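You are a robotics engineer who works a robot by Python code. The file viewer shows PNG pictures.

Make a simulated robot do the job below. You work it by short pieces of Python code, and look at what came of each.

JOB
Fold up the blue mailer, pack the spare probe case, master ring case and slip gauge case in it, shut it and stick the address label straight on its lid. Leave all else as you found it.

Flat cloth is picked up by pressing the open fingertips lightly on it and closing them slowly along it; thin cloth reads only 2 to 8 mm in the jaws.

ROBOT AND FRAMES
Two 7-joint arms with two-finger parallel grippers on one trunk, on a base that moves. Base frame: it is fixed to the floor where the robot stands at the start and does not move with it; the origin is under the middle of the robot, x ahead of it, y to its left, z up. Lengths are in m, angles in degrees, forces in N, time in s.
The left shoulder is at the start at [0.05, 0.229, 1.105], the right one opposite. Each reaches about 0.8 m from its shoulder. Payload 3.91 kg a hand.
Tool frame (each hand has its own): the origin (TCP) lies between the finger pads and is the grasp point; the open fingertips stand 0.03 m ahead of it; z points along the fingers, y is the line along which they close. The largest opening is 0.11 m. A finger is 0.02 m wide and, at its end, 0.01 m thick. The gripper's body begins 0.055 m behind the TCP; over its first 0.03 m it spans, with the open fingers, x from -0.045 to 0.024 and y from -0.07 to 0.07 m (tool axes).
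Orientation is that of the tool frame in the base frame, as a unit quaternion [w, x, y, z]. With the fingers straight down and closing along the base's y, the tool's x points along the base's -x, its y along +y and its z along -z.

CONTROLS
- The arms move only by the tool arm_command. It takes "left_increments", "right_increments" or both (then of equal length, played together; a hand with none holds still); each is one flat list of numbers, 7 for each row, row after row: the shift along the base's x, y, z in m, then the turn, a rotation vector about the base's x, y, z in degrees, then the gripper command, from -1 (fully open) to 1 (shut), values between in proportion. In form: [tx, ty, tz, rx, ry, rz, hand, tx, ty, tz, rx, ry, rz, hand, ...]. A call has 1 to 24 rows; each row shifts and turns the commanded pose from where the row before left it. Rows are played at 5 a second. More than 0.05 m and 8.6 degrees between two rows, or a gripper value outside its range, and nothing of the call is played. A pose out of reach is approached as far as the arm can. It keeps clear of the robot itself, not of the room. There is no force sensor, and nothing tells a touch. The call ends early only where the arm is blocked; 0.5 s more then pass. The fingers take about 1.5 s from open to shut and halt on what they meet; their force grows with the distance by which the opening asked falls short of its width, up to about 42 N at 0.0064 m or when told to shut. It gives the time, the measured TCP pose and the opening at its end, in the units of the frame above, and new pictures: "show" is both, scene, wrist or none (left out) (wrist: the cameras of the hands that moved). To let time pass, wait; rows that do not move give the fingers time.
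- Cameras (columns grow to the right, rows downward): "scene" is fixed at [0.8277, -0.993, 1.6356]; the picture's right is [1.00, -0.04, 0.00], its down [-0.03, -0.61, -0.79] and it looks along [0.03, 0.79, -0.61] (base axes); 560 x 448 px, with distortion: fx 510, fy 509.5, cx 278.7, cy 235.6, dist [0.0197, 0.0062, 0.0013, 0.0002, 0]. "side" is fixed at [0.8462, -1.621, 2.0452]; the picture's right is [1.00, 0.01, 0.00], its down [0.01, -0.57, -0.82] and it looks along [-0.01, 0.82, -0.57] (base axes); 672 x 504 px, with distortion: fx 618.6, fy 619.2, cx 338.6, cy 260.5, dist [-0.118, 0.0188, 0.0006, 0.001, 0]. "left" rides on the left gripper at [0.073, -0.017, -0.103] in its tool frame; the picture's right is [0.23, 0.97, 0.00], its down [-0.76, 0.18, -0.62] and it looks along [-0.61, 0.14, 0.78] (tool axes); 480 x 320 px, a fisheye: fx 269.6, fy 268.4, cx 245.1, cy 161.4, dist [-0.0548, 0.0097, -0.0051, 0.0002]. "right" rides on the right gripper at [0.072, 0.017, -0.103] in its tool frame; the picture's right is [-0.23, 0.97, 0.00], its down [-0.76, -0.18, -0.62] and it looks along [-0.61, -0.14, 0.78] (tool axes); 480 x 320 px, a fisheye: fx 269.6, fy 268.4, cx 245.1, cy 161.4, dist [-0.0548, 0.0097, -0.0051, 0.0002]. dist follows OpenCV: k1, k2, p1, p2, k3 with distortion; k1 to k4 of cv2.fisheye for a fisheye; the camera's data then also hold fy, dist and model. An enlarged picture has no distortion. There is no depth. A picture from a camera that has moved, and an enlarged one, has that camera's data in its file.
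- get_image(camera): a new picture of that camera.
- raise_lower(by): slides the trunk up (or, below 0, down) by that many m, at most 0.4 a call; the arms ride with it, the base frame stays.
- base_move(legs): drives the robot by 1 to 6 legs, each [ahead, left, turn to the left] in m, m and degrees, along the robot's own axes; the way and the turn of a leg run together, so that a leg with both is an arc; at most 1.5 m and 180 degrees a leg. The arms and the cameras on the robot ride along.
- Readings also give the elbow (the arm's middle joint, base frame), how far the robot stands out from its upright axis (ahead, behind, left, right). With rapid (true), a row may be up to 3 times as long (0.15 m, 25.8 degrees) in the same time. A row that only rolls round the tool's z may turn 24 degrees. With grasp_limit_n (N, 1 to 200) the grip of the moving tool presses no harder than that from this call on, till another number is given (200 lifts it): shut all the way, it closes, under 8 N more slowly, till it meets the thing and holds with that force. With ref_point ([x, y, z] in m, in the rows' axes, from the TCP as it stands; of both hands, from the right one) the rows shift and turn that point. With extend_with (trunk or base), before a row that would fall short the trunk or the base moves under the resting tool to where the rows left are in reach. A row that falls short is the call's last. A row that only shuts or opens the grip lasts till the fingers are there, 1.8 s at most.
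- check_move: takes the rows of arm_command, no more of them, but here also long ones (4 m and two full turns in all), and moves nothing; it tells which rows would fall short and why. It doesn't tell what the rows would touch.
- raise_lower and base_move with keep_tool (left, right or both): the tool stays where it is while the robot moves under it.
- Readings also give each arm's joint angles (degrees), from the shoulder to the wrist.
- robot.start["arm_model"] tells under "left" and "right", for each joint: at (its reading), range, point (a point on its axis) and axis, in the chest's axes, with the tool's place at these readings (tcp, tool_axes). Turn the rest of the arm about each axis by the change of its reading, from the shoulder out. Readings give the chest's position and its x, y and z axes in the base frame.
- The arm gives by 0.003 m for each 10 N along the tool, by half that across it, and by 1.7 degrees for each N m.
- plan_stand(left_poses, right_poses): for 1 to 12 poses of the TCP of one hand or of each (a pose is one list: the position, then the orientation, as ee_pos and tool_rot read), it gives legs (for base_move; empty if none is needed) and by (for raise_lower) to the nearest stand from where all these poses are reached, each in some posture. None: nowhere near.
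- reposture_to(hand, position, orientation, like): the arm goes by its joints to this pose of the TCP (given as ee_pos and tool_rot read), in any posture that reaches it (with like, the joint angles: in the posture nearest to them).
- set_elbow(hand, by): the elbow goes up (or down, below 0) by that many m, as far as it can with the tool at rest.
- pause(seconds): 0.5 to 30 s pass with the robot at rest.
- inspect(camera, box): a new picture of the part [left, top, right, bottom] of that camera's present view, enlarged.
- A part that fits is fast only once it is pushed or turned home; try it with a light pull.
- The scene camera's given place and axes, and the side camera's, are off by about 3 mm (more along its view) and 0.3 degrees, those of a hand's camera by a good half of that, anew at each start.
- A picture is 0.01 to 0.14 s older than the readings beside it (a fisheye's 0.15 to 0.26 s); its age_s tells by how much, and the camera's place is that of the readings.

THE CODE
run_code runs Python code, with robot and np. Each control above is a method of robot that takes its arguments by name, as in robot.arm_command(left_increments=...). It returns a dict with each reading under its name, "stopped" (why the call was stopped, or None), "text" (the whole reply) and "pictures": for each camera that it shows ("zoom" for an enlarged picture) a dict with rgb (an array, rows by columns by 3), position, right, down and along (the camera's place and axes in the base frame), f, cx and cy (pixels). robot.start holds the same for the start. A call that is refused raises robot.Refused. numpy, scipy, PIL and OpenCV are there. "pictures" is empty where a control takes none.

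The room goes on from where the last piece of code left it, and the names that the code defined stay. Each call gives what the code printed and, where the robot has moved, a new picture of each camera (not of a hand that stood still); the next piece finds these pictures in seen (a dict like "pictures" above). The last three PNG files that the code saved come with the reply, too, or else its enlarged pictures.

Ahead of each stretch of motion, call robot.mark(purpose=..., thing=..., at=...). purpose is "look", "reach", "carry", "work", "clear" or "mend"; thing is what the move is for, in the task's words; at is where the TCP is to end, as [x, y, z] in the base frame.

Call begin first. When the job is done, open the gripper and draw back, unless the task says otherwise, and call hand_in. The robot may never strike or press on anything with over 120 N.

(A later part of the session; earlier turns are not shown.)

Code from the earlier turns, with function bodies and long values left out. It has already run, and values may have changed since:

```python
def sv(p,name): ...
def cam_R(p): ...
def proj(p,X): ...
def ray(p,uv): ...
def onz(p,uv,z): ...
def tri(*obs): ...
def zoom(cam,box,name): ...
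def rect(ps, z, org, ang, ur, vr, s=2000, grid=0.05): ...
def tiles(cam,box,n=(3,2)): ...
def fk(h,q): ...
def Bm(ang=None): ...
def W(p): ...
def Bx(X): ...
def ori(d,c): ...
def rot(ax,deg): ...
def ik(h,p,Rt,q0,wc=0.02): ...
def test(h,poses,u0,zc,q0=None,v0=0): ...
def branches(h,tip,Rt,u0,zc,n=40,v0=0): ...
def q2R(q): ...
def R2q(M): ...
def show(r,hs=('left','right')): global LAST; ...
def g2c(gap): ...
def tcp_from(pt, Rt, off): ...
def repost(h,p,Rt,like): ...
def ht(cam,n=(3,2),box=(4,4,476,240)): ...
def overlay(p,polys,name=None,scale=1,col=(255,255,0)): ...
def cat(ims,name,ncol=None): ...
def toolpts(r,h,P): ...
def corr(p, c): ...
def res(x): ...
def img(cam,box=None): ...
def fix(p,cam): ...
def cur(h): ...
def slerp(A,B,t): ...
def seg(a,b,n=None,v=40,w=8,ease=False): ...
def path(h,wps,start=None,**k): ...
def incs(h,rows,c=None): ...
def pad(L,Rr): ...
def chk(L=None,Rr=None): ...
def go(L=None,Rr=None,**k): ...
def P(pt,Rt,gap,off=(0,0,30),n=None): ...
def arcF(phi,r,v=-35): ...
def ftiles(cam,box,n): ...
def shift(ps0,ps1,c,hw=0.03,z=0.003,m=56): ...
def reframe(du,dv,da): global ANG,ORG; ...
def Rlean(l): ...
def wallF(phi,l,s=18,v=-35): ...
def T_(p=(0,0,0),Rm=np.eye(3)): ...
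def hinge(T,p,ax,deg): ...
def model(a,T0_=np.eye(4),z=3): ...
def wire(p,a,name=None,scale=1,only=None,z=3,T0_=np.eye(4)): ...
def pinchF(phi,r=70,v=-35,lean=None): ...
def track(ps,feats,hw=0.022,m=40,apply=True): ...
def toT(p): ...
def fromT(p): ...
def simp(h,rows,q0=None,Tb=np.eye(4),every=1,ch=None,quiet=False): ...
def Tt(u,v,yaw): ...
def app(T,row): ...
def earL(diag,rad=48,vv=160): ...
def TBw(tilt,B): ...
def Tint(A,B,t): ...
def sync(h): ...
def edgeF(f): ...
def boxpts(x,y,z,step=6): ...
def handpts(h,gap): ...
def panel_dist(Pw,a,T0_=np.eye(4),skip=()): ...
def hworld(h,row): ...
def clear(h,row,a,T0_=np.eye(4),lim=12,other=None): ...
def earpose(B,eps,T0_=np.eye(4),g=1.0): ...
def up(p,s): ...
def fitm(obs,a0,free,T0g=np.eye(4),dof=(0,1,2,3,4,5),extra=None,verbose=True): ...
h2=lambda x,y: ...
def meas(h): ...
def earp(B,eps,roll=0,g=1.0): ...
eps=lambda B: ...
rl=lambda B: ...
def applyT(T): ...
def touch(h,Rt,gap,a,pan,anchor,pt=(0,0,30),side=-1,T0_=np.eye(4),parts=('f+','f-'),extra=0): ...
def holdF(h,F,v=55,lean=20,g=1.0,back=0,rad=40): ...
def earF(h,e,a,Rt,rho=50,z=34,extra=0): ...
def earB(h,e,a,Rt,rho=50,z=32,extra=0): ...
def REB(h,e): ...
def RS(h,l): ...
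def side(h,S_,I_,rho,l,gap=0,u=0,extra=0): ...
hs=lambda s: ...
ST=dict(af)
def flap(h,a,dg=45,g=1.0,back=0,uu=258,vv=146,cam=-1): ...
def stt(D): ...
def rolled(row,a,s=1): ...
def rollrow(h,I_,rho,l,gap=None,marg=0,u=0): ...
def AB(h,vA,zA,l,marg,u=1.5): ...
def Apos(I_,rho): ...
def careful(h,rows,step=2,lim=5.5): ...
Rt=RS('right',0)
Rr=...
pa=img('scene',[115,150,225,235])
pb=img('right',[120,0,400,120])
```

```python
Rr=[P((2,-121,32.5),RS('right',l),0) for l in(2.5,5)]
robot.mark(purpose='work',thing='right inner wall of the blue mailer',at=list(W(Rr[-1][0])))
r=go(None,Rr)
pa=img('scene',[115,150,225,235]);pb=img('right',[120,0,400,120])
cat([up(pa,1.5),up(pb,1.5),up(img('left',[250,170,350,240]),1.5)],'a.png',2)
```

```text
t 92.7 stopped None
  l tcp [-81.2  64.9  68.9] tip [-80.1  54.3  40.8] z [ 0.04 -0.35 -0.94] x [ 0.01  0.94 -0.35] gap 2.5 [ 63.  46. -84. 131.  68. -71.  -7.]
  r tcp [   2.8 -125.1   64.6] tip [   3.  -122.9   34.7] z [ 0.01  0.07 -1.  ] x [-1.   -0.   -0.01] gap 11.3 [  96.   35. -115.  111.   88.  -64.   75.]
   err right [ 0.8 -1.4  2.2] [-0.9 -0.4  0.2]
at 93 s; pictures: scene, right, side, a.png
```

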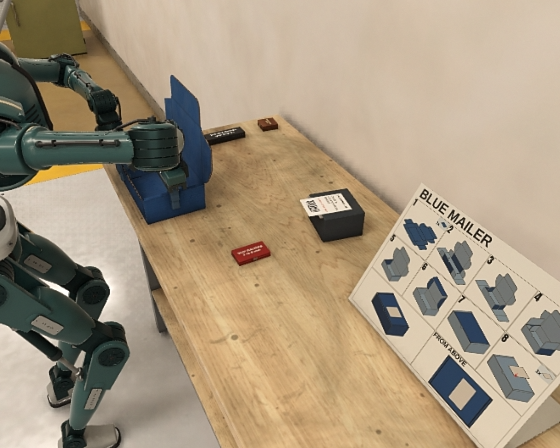

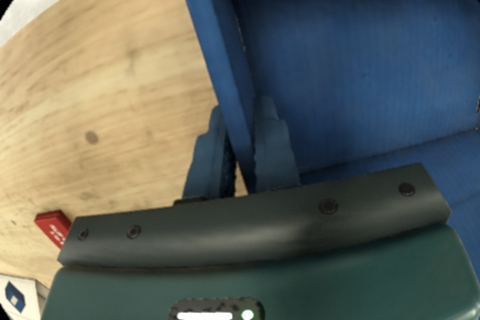

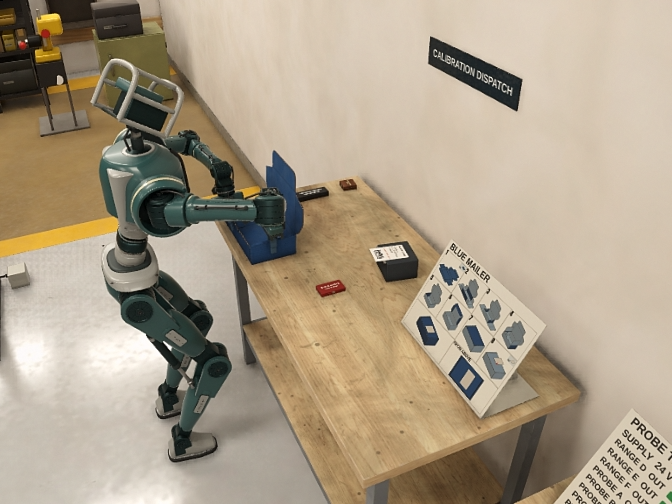

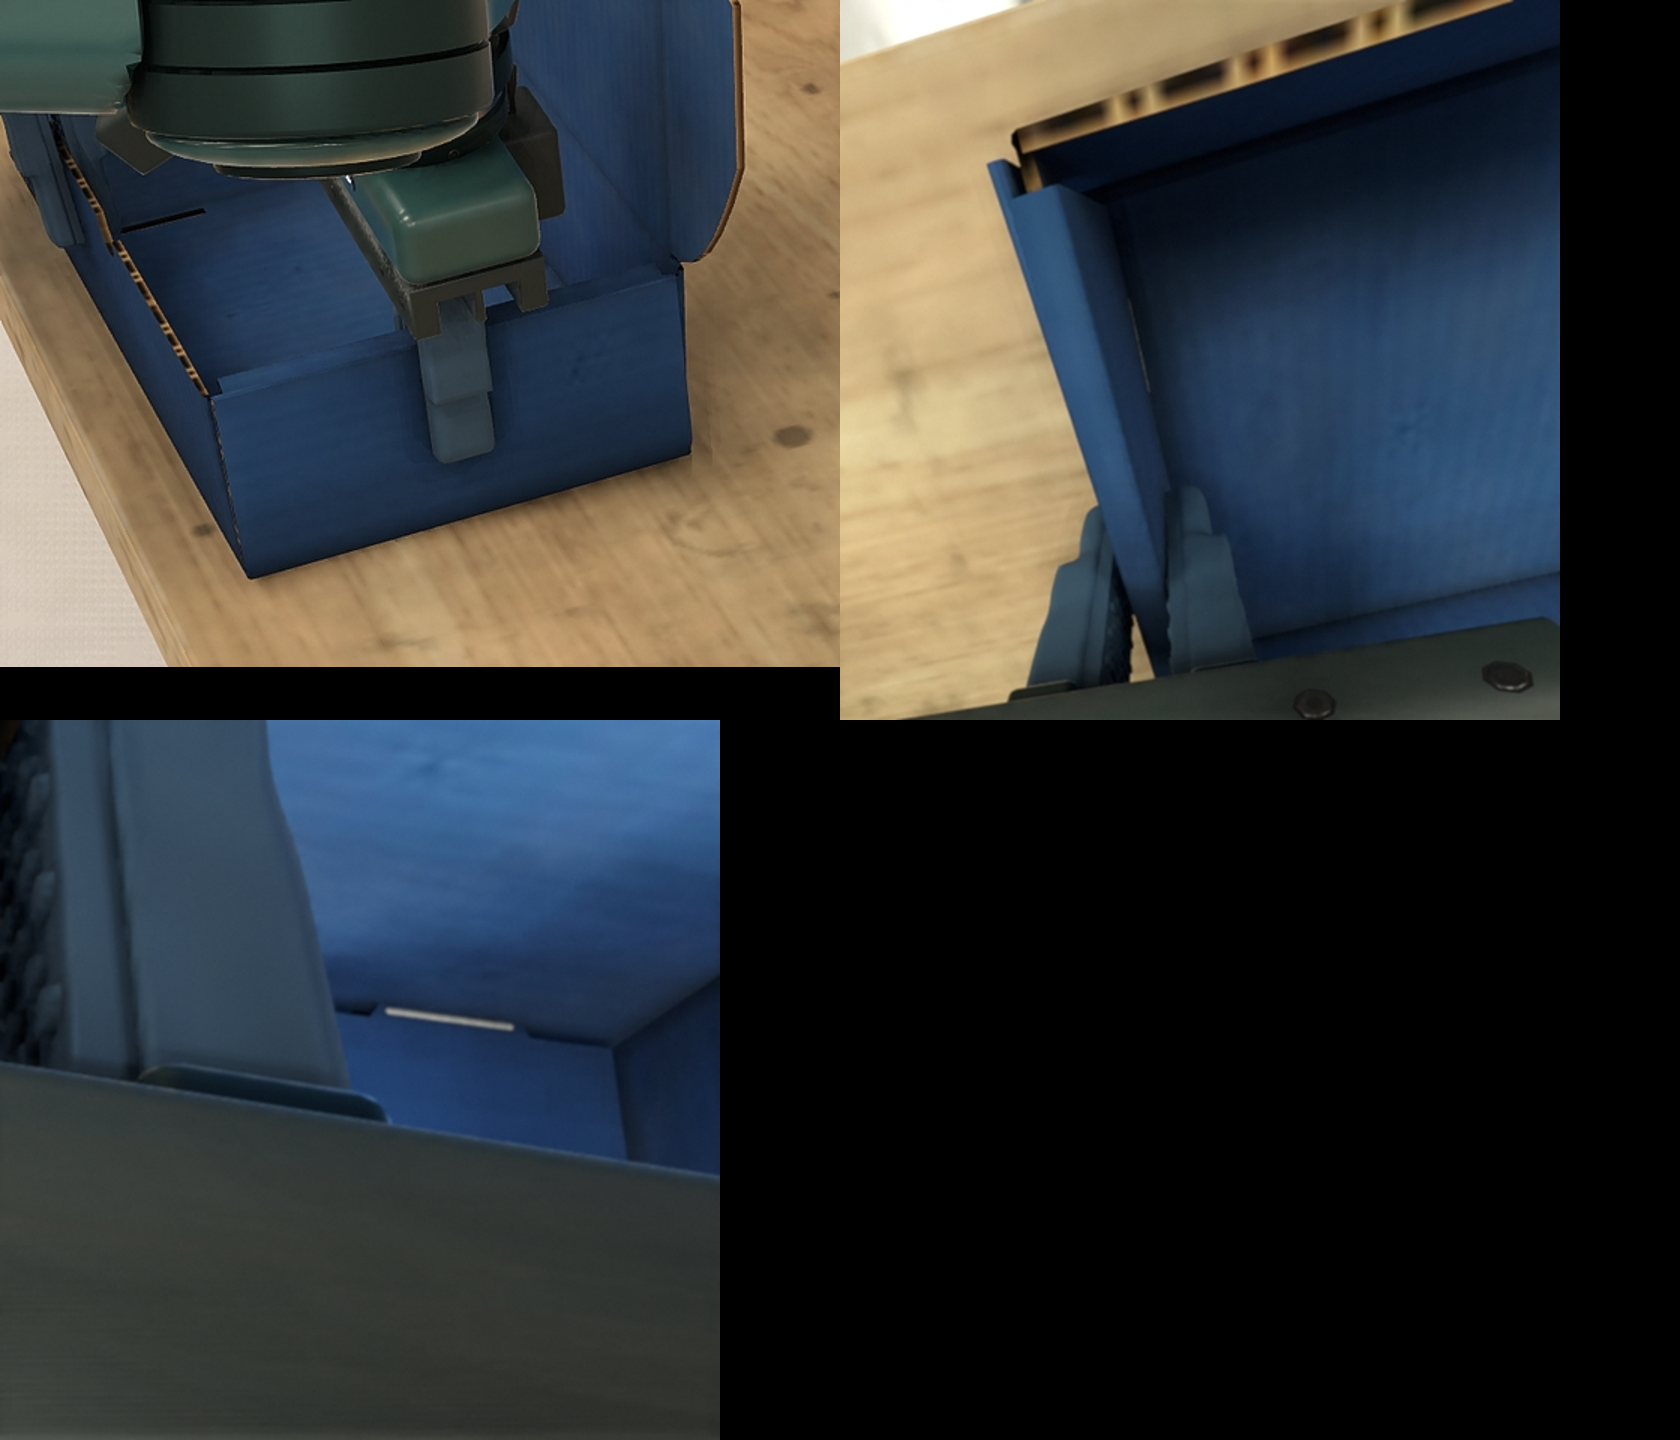

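```python
Rr=[P((2,-122,32.5),RS('right',l),0) for l in(2.5,0)]
r=go(None,Rr)
pb=img('right',[150,0,290,110])
cat([up(pb,1.8),up(img('left',[270,195,330,235]),1.8)],'a.png',2)
```

```text
t 93.5 stopped None
  l tcp [-80.1  66.4  68.2] tip [-79.   55.8  40.1] z [ 0.04 -0.35 -0.94] x [ 0.01  0.94 -0.35] gap 2.5 [ 63.  46. -84. 131.  68. -71.  -7.]
  r tcp [   2.3 -122.9   65.2] tip [   2.4 -122.6   35.2] z [ 0.    0.01 -1.  ] x [-1.   -0.01 -0.  ] gap 10.5 [  96.   32. -115.  110.   87.  -67.   77.]
   err right [ 0.3 -0.9  2.7] [ 0.6 -0.3  0.3]
at 94 s; pictures: scene, right, side, a.png
```

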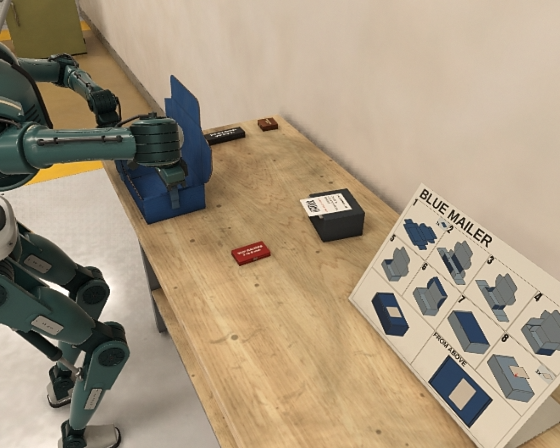

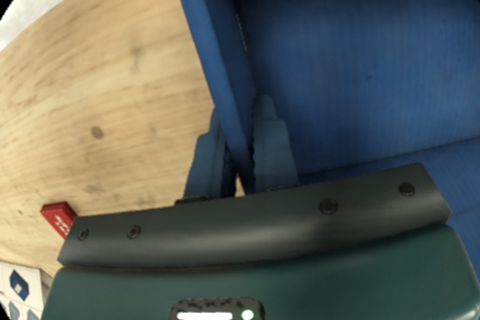

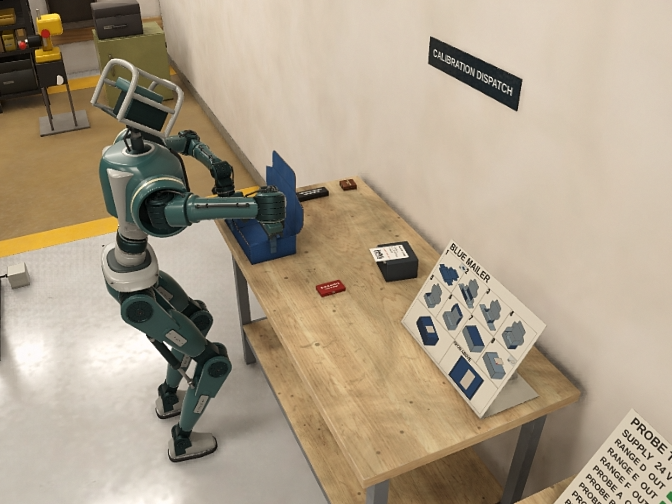

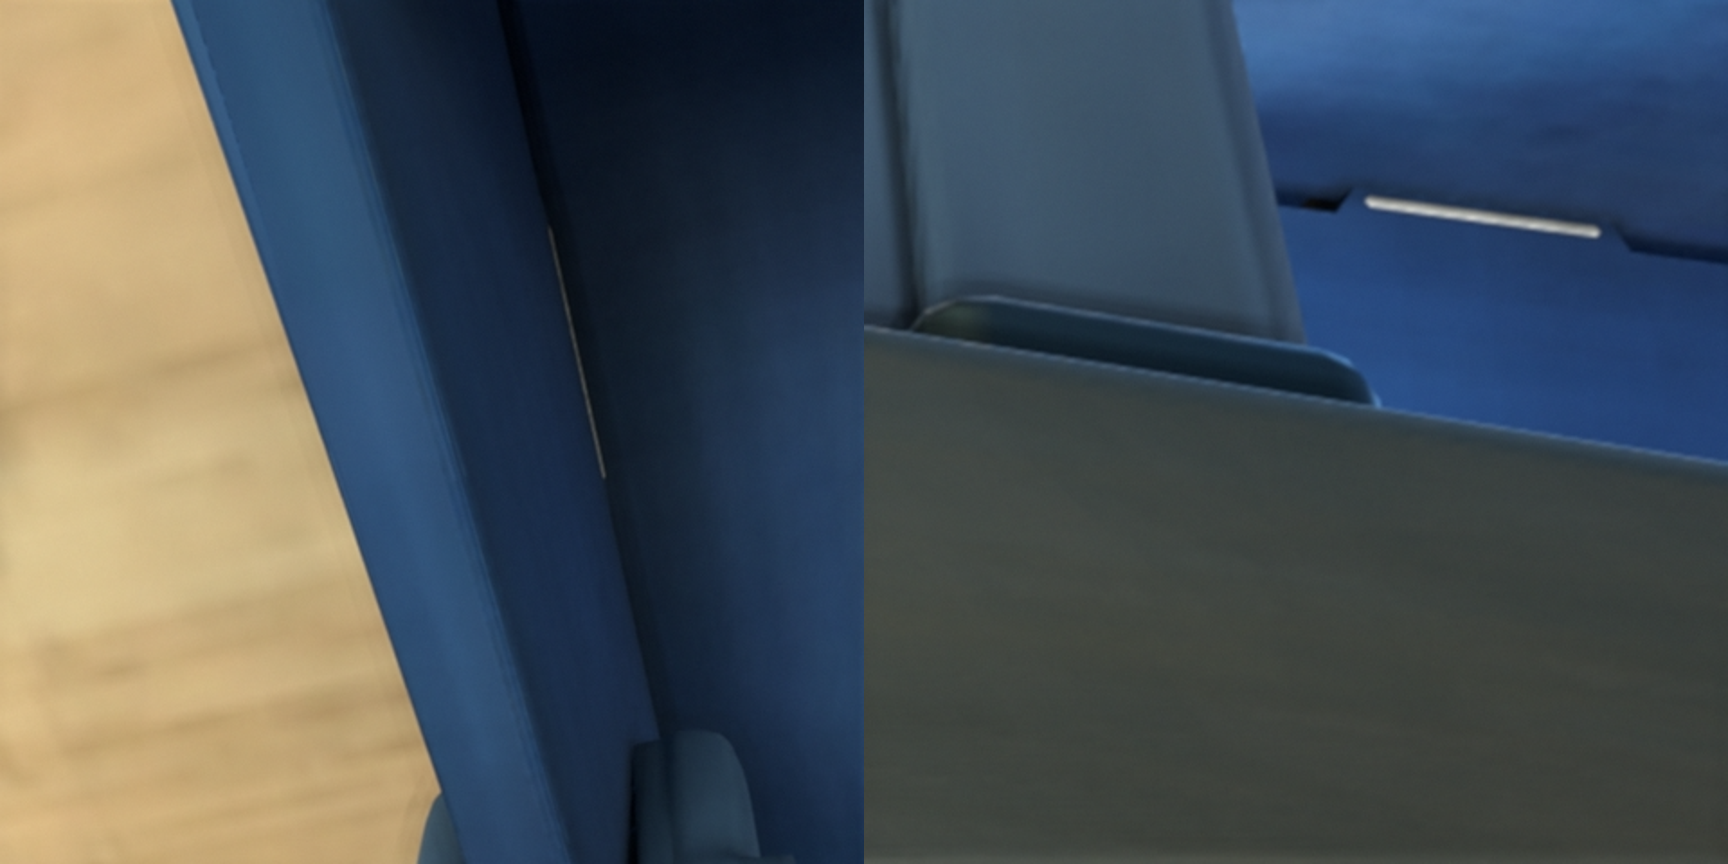

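```python
Rt=RS('right',0)
Rr=[P((2,-121.5,32.5),Rt,18),P((2,-121.2,20),Rt,18),P((2,-121.2,9),Rt,18),P((2,-121.8,9),Rt,0),P((2,-121.8,9),Rt,0)]
robot.mark(purpose='work',thing='right inner wall of the blue mailer',at=list(W(Rr[-1][0])))
r=go(None,Rr)
pb=img('right',[150,0,290,110])
cat([up(pb,1.8),up(img('left',[270,195,330,235]),1.8)],'a.png',2)
```

```text
t 95.5 stopped None
  l tcp [-81.8  65.5  67. ] tip [-80.7  55.   38.9] z [ 0.04 -0.35 -0.94] x [ 0.01  0.94 -0.35] gap 2.5 [ 63.  46. -84. 131.  68. -71.  -7.]
  r tcp [   3.9 -122.7   40. ] tip [   4.  -122.9   10. ] z [ 0. -0. -1.] x [-1.   -0.01 -0.  ] gap 8.7 [  94.   31. -116.  108.   85.  -66.   77.]
   err right [ 1.9 -0.9  1. ] [-0.3 -0.2  0.3]
at 96 s; pictures: scene, right, side, a.png
```

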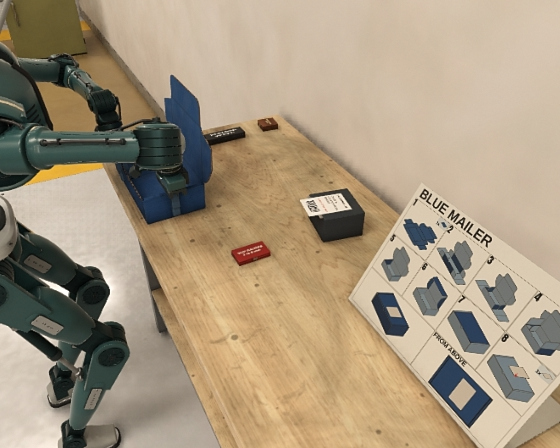

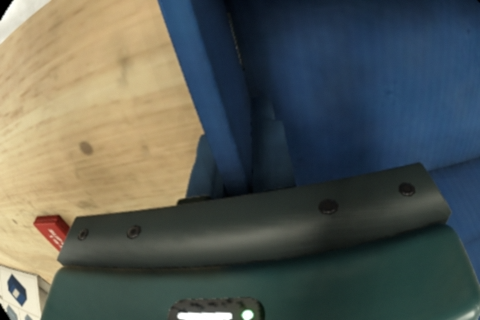

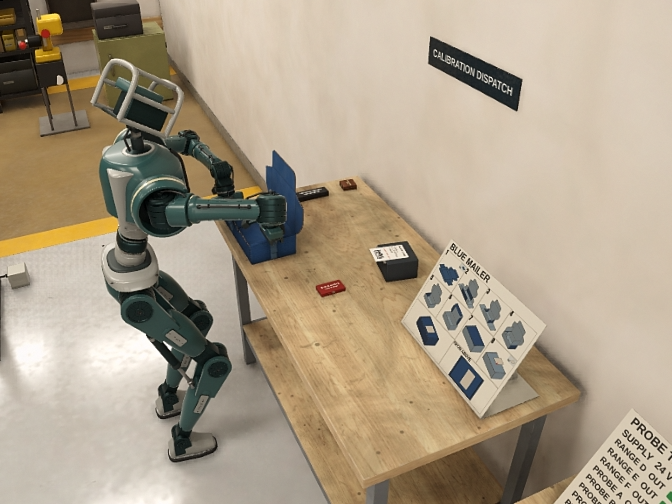

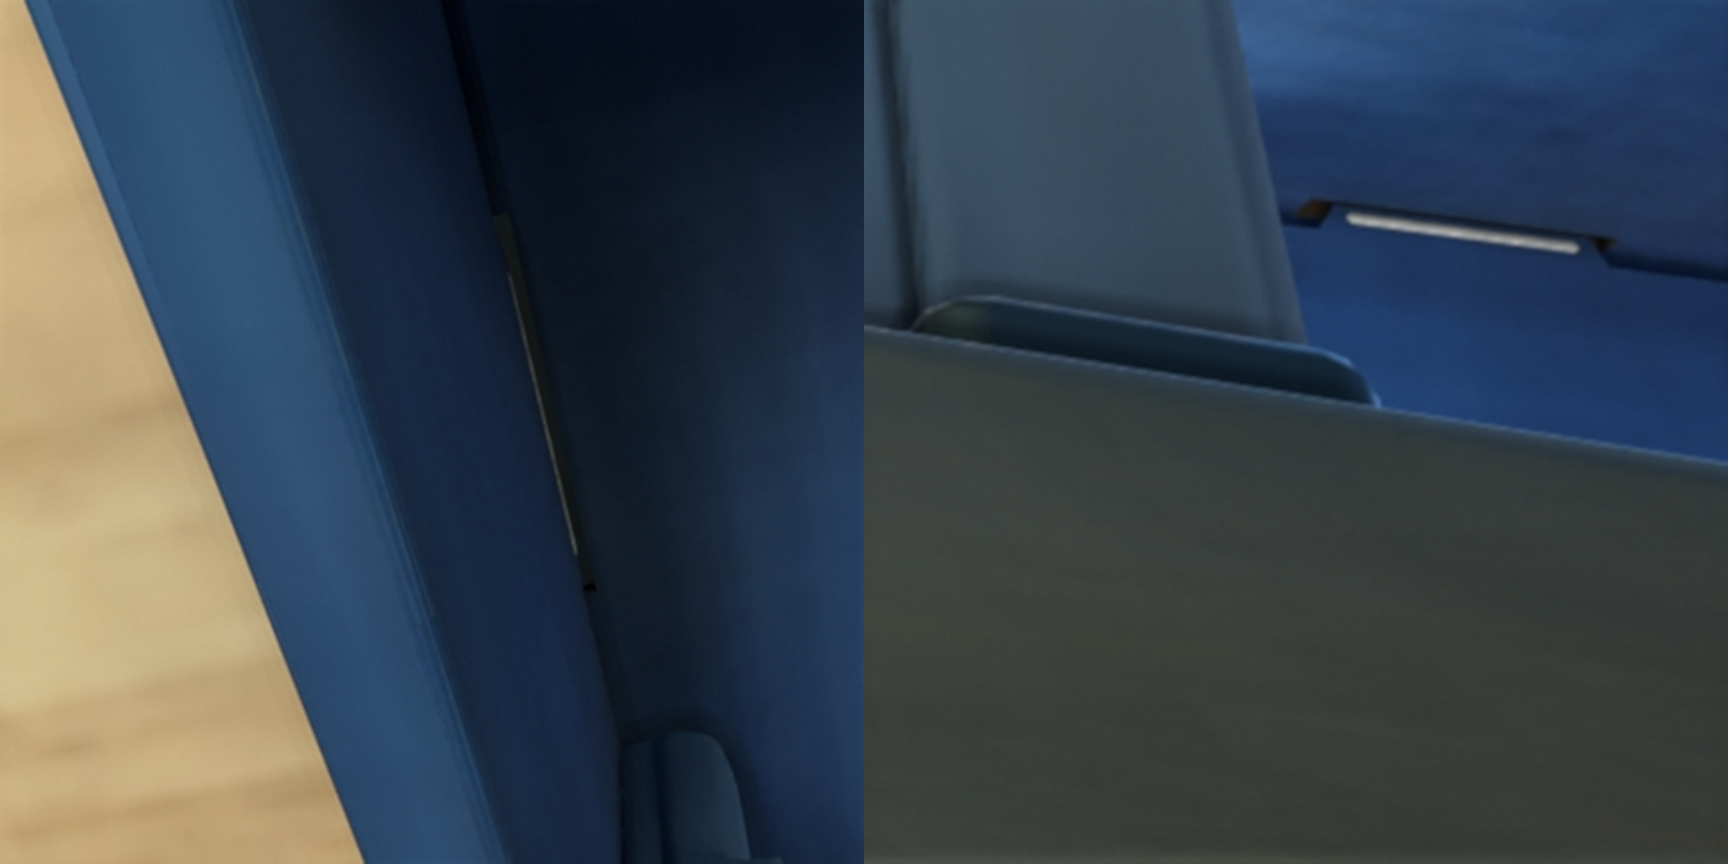

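```python
c=cur('right')
r=go(None,[c,c,c],grasp_limit_n=3)
pb=img('right',[150,0,290,110])
cat([up(pb,1.8),up(img('left',[270,195,330,235]),1.8)],'a.png',2)
```

```text
t 96.2 stopped None
  l tcp [-81.8  65.5  67. ] tip [-80.7  55.   38.9] z [ 0.04 -0.35 -0.94] x [ 0.01  0.94 -0.35] gap 2.5 [ 63.  46. -84. 131.  68. -71.  -7.]
  r tcp [   3.9 -122.5   40. ] tip [   3.9 -122.6   10. ] z [ 0. -0. -1.] x [-1. -0. -0.] gap 9.4 [  94.   31. -116.  108.   85.  -66.   78.]
   err right [ 1.9 -0.7  1. ] [-0.2 -0.1  0.1]
at 96 s; pictures: scene, side, a.png
```

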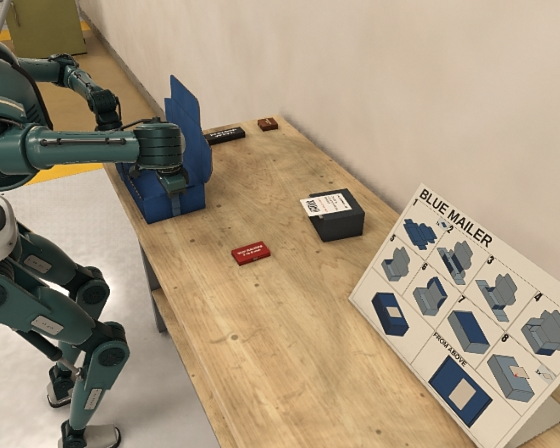

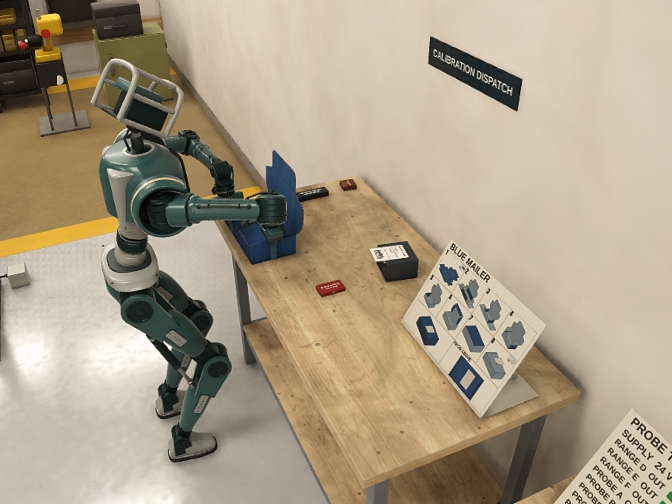

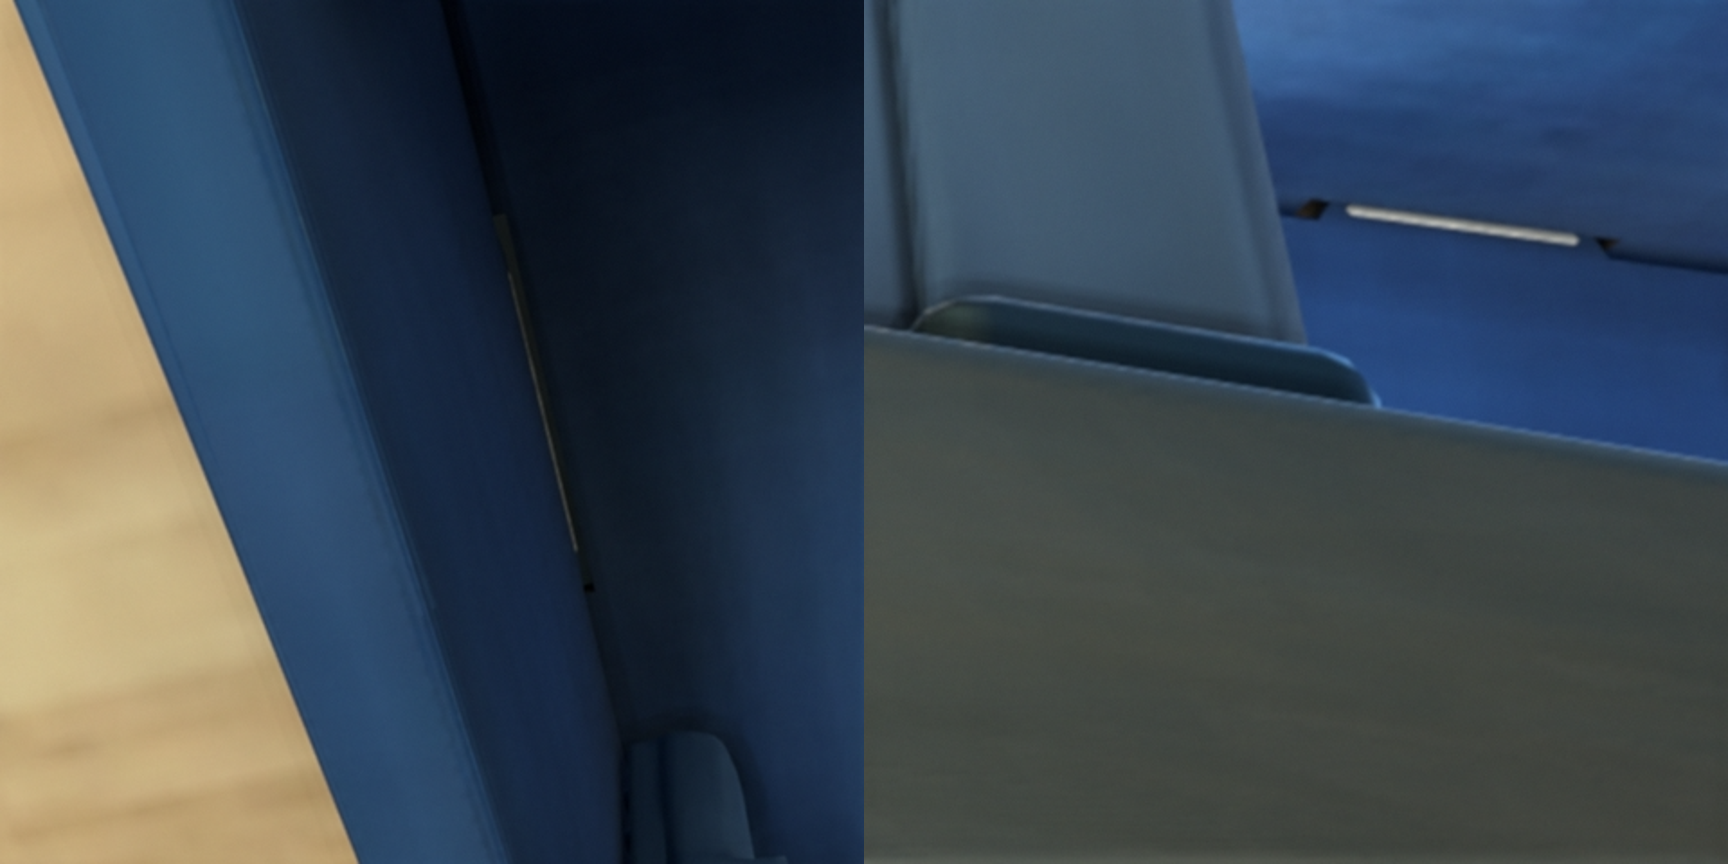

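```python
c=cur('right')
r=go(None,[(c[0]+[0,0,-2],c[1],1.0),(c[0]+[0,0,-4.5],c[1],1.0),(c[0]+[0,0,-5],c[1],1.0)],grasp_limit_n=8)
pb=img('right',[150,0,290,110])
cat([up(pb,1.8),up(img('left',[270,195,330,235]),1.8)],'a.png',2)
```

```text
t 97.1 stopped None
  l tcp [-81.8  65.5  67. ] tip [-80.7  55.   38.9] z [ 0.04 -0.35 -0.94] x [ 0.01  0.94 -0.35] gap 2.5 [ 63.  46. -84. 131.  68. -71.  -7.]
  r tcp [   4.  -122.6   38.6] tip [   4.  -122.8    8.6] z [ 0. -0. -1.] x [-1.  0. -0.] gap 9.9 [  93.   31. -116.  108.   84.  -66.   78.]
   err right [ 2.  -0.8  4.6] [-0.3 -0.2 -0.1]
at 97 s; pictures: scene, side, a.png
```

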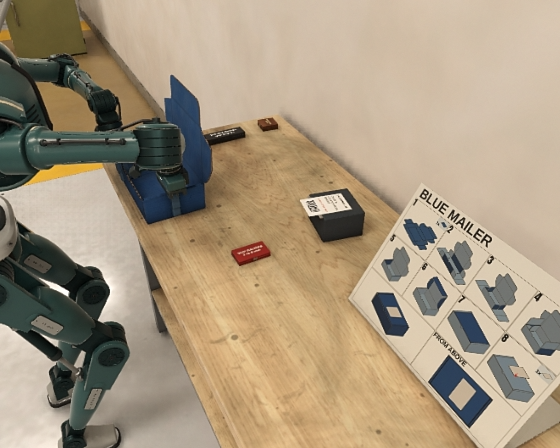

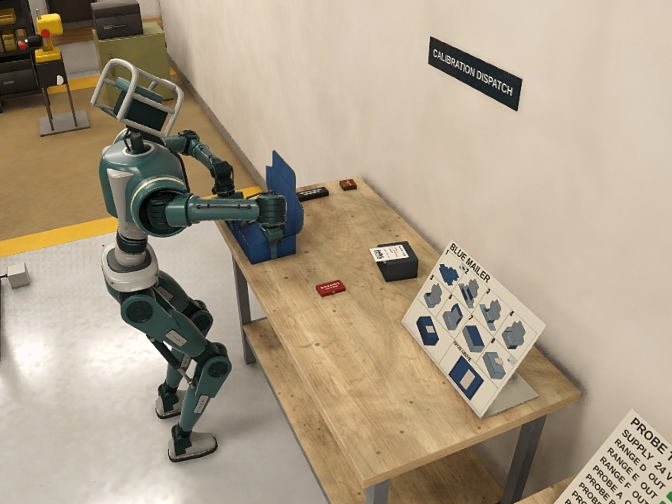

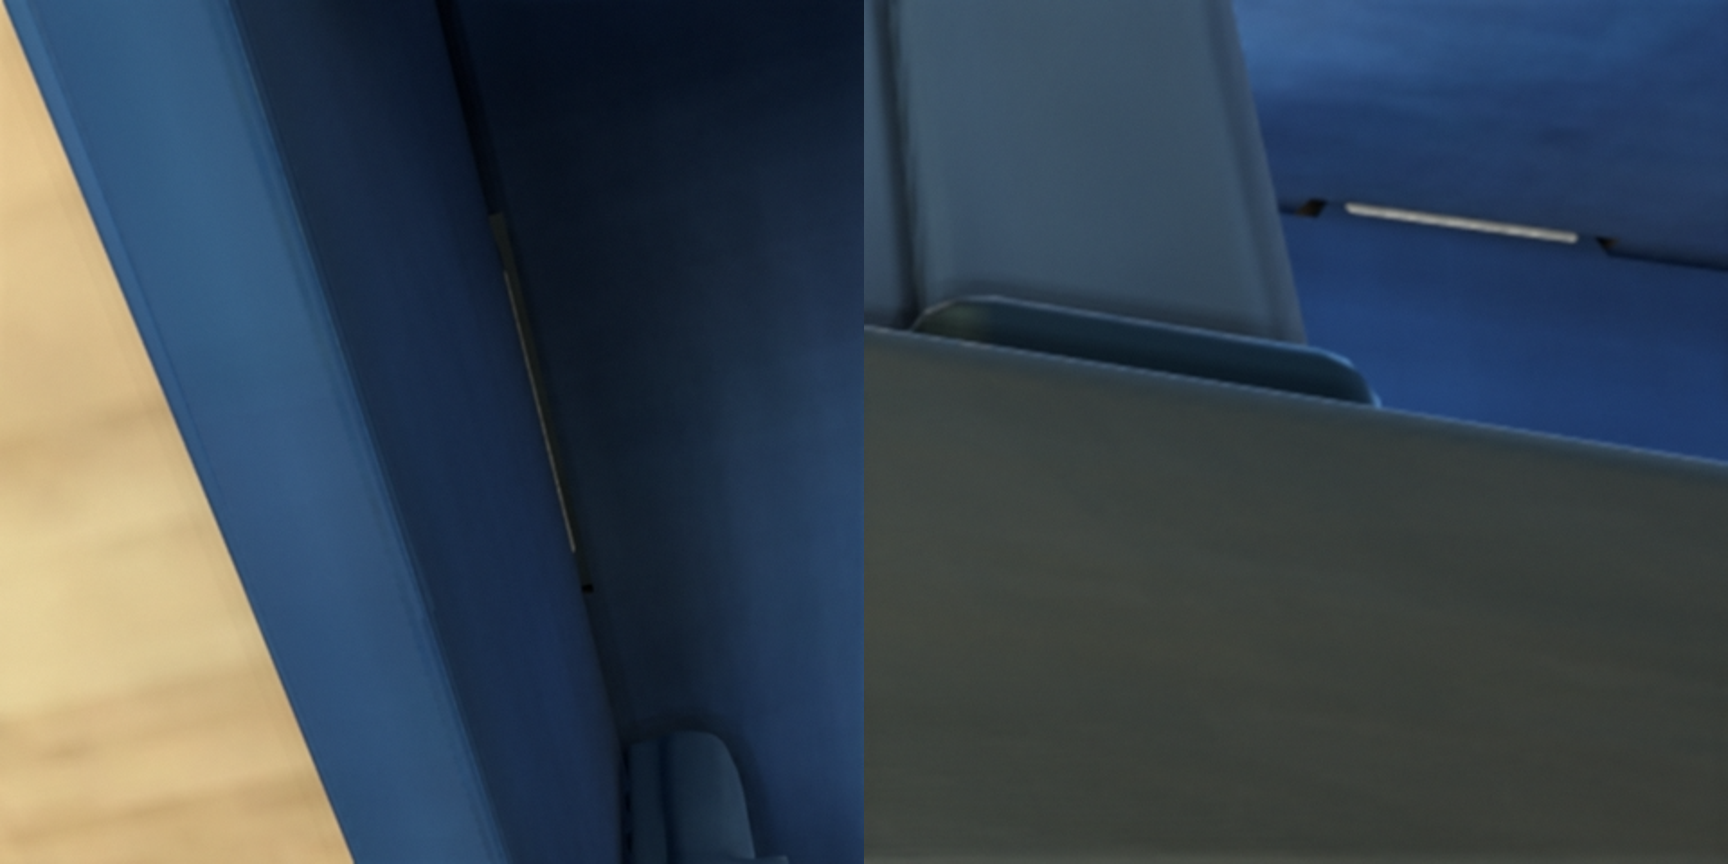

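```python
r=go(None,[P((2,-121.8,8),RS('right',0),22),P((2,-121.8,12),RS('right',0),34),P((2,-121.8,30),RS('right',0),34)],grasp_limit_n=200)
pb=img('right',[150,0,290,110])
cat([up(pb,1.8),up(img('left',[270,195,330,235]),1.8),up(img('scene',[125,170,215,235]),1.5)],'a.png',2)
```

```text
t 98.2 stopped None
  l tcp [-79.9  64.2  67.7] tip [-78.9  53.7  39.6] z [ 0.04 -0.35 -0.94] x [ 0.01  0.94 -0.35] gap 2.5 [ 62.  46. -84. 130.  67. -71.  -7.]
  r tcp [   4.3 -122.    60.3] tip [   4.6 -122.2   30.3] z [ 0.01 -0.01 -1.  ] x [-1.   -0.   -0.01] gap 33.6 [  95.   31. -116.  110.   86.  -67.   78.]
   err right [ 2.3 -0.2  0.3] [-0.3 -0.4  0.1]
at 98 s; pictures: scene, right, side, a.png
```

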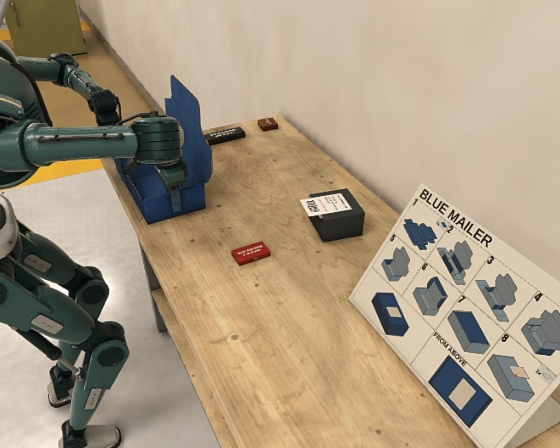

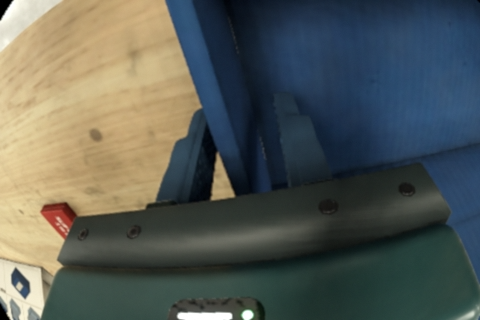

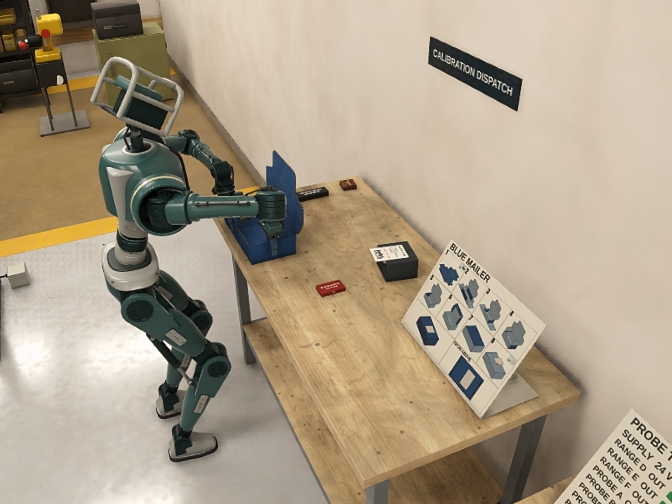

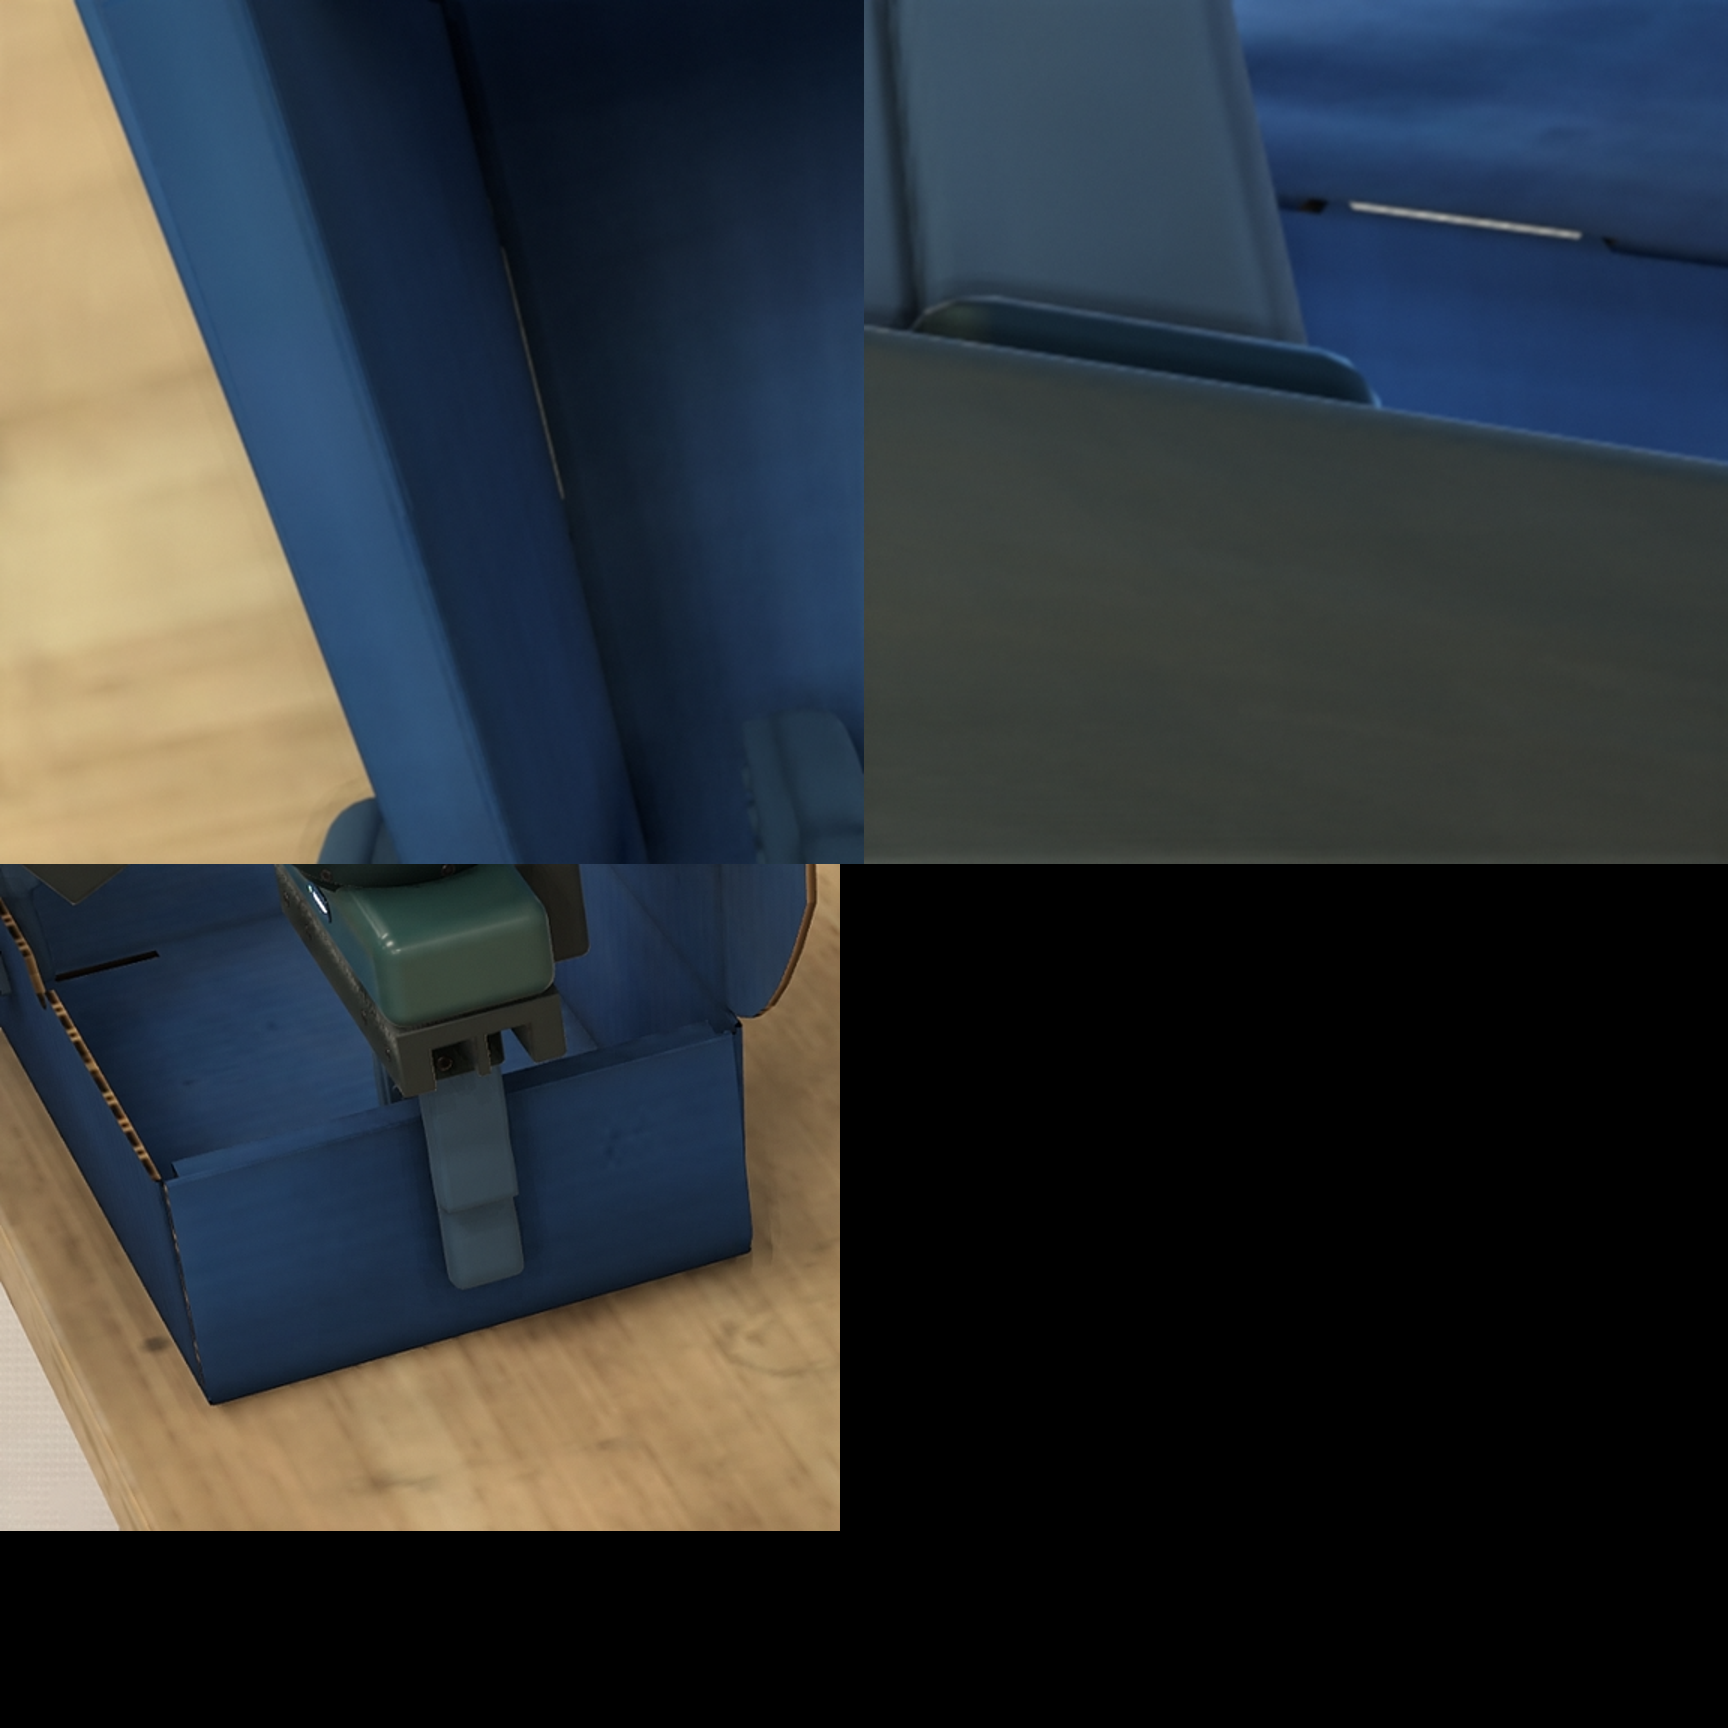

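```python
Rt=RS('right',0);oA=(0,17,30)
Rr=path('right',[P((2,-104.8,68),Rt,34,oA),P((2,-108,89),Rt,34,oA),P((2,-121,88),Rt,34,oA),P((2,-121.5,80),Rt,34,oA),P((2,-121.5,76.5),Rt,34,oA),P((2,-121.5,73.5),Rt,34,oA)])
robot.mark(purpose='work',thing='right inner wall of the blue mailer',at=list(W(Rr[-1][0])))
r=go(None,Rr)
pb=img('right',[170,0,330,130])
cat([up(pb,1.8),up(img('left',[270,195,330,235]),1.8),up(img('scene',[125,170,215,235]),1.5)],'a.png',3)
```

```text
t 99.7 stopped None
  l tcp [-80.1  64.3  67.7] tip [-79.1  53.8  39.6] z [ 0.04 -0.35 -0.94] x [ 0.01  0.94 -0.35] gap 2.5 [ 63.  46. -84. 130.  67. -71.  -7.]
  r tcp [   2.6 -138.3  109.4] tip [   2.8 -138.4   79.4] z [ 0.01 -0.   -1.  ] x [-1.    0.   -0.01] gap 33.5 [ 101.   36. -113.  113.   92.  -72.   75.]
   err right [0.6 0.2 5.9] [-0.1 -0.3 -0.1]
at 100 s; pictures: scene, right, side
```

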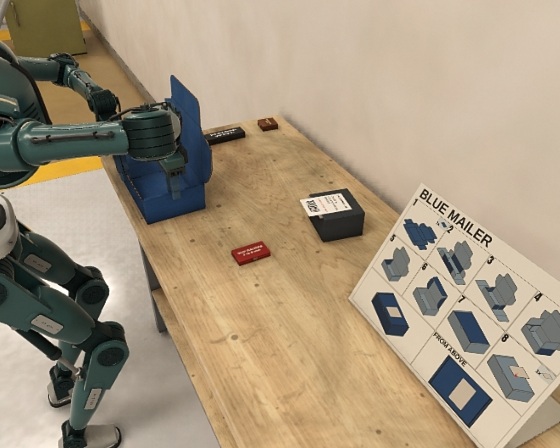

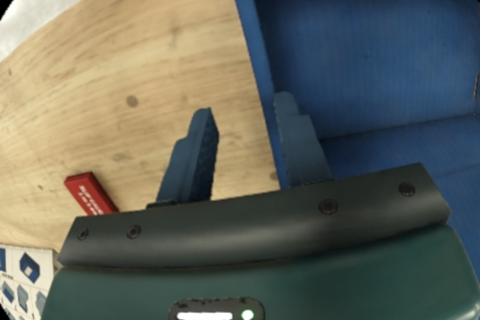

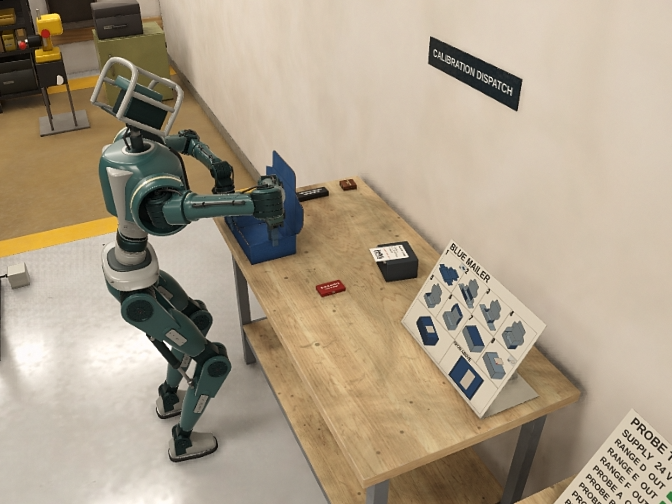

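```python
up(img('left',[270,195,330,235]),1.8).save('a.png');up(img('scene',[125,170,215,235]),1.8).save('b.png')
```

```text
at 100 s; pictures: a.png, b.png
```

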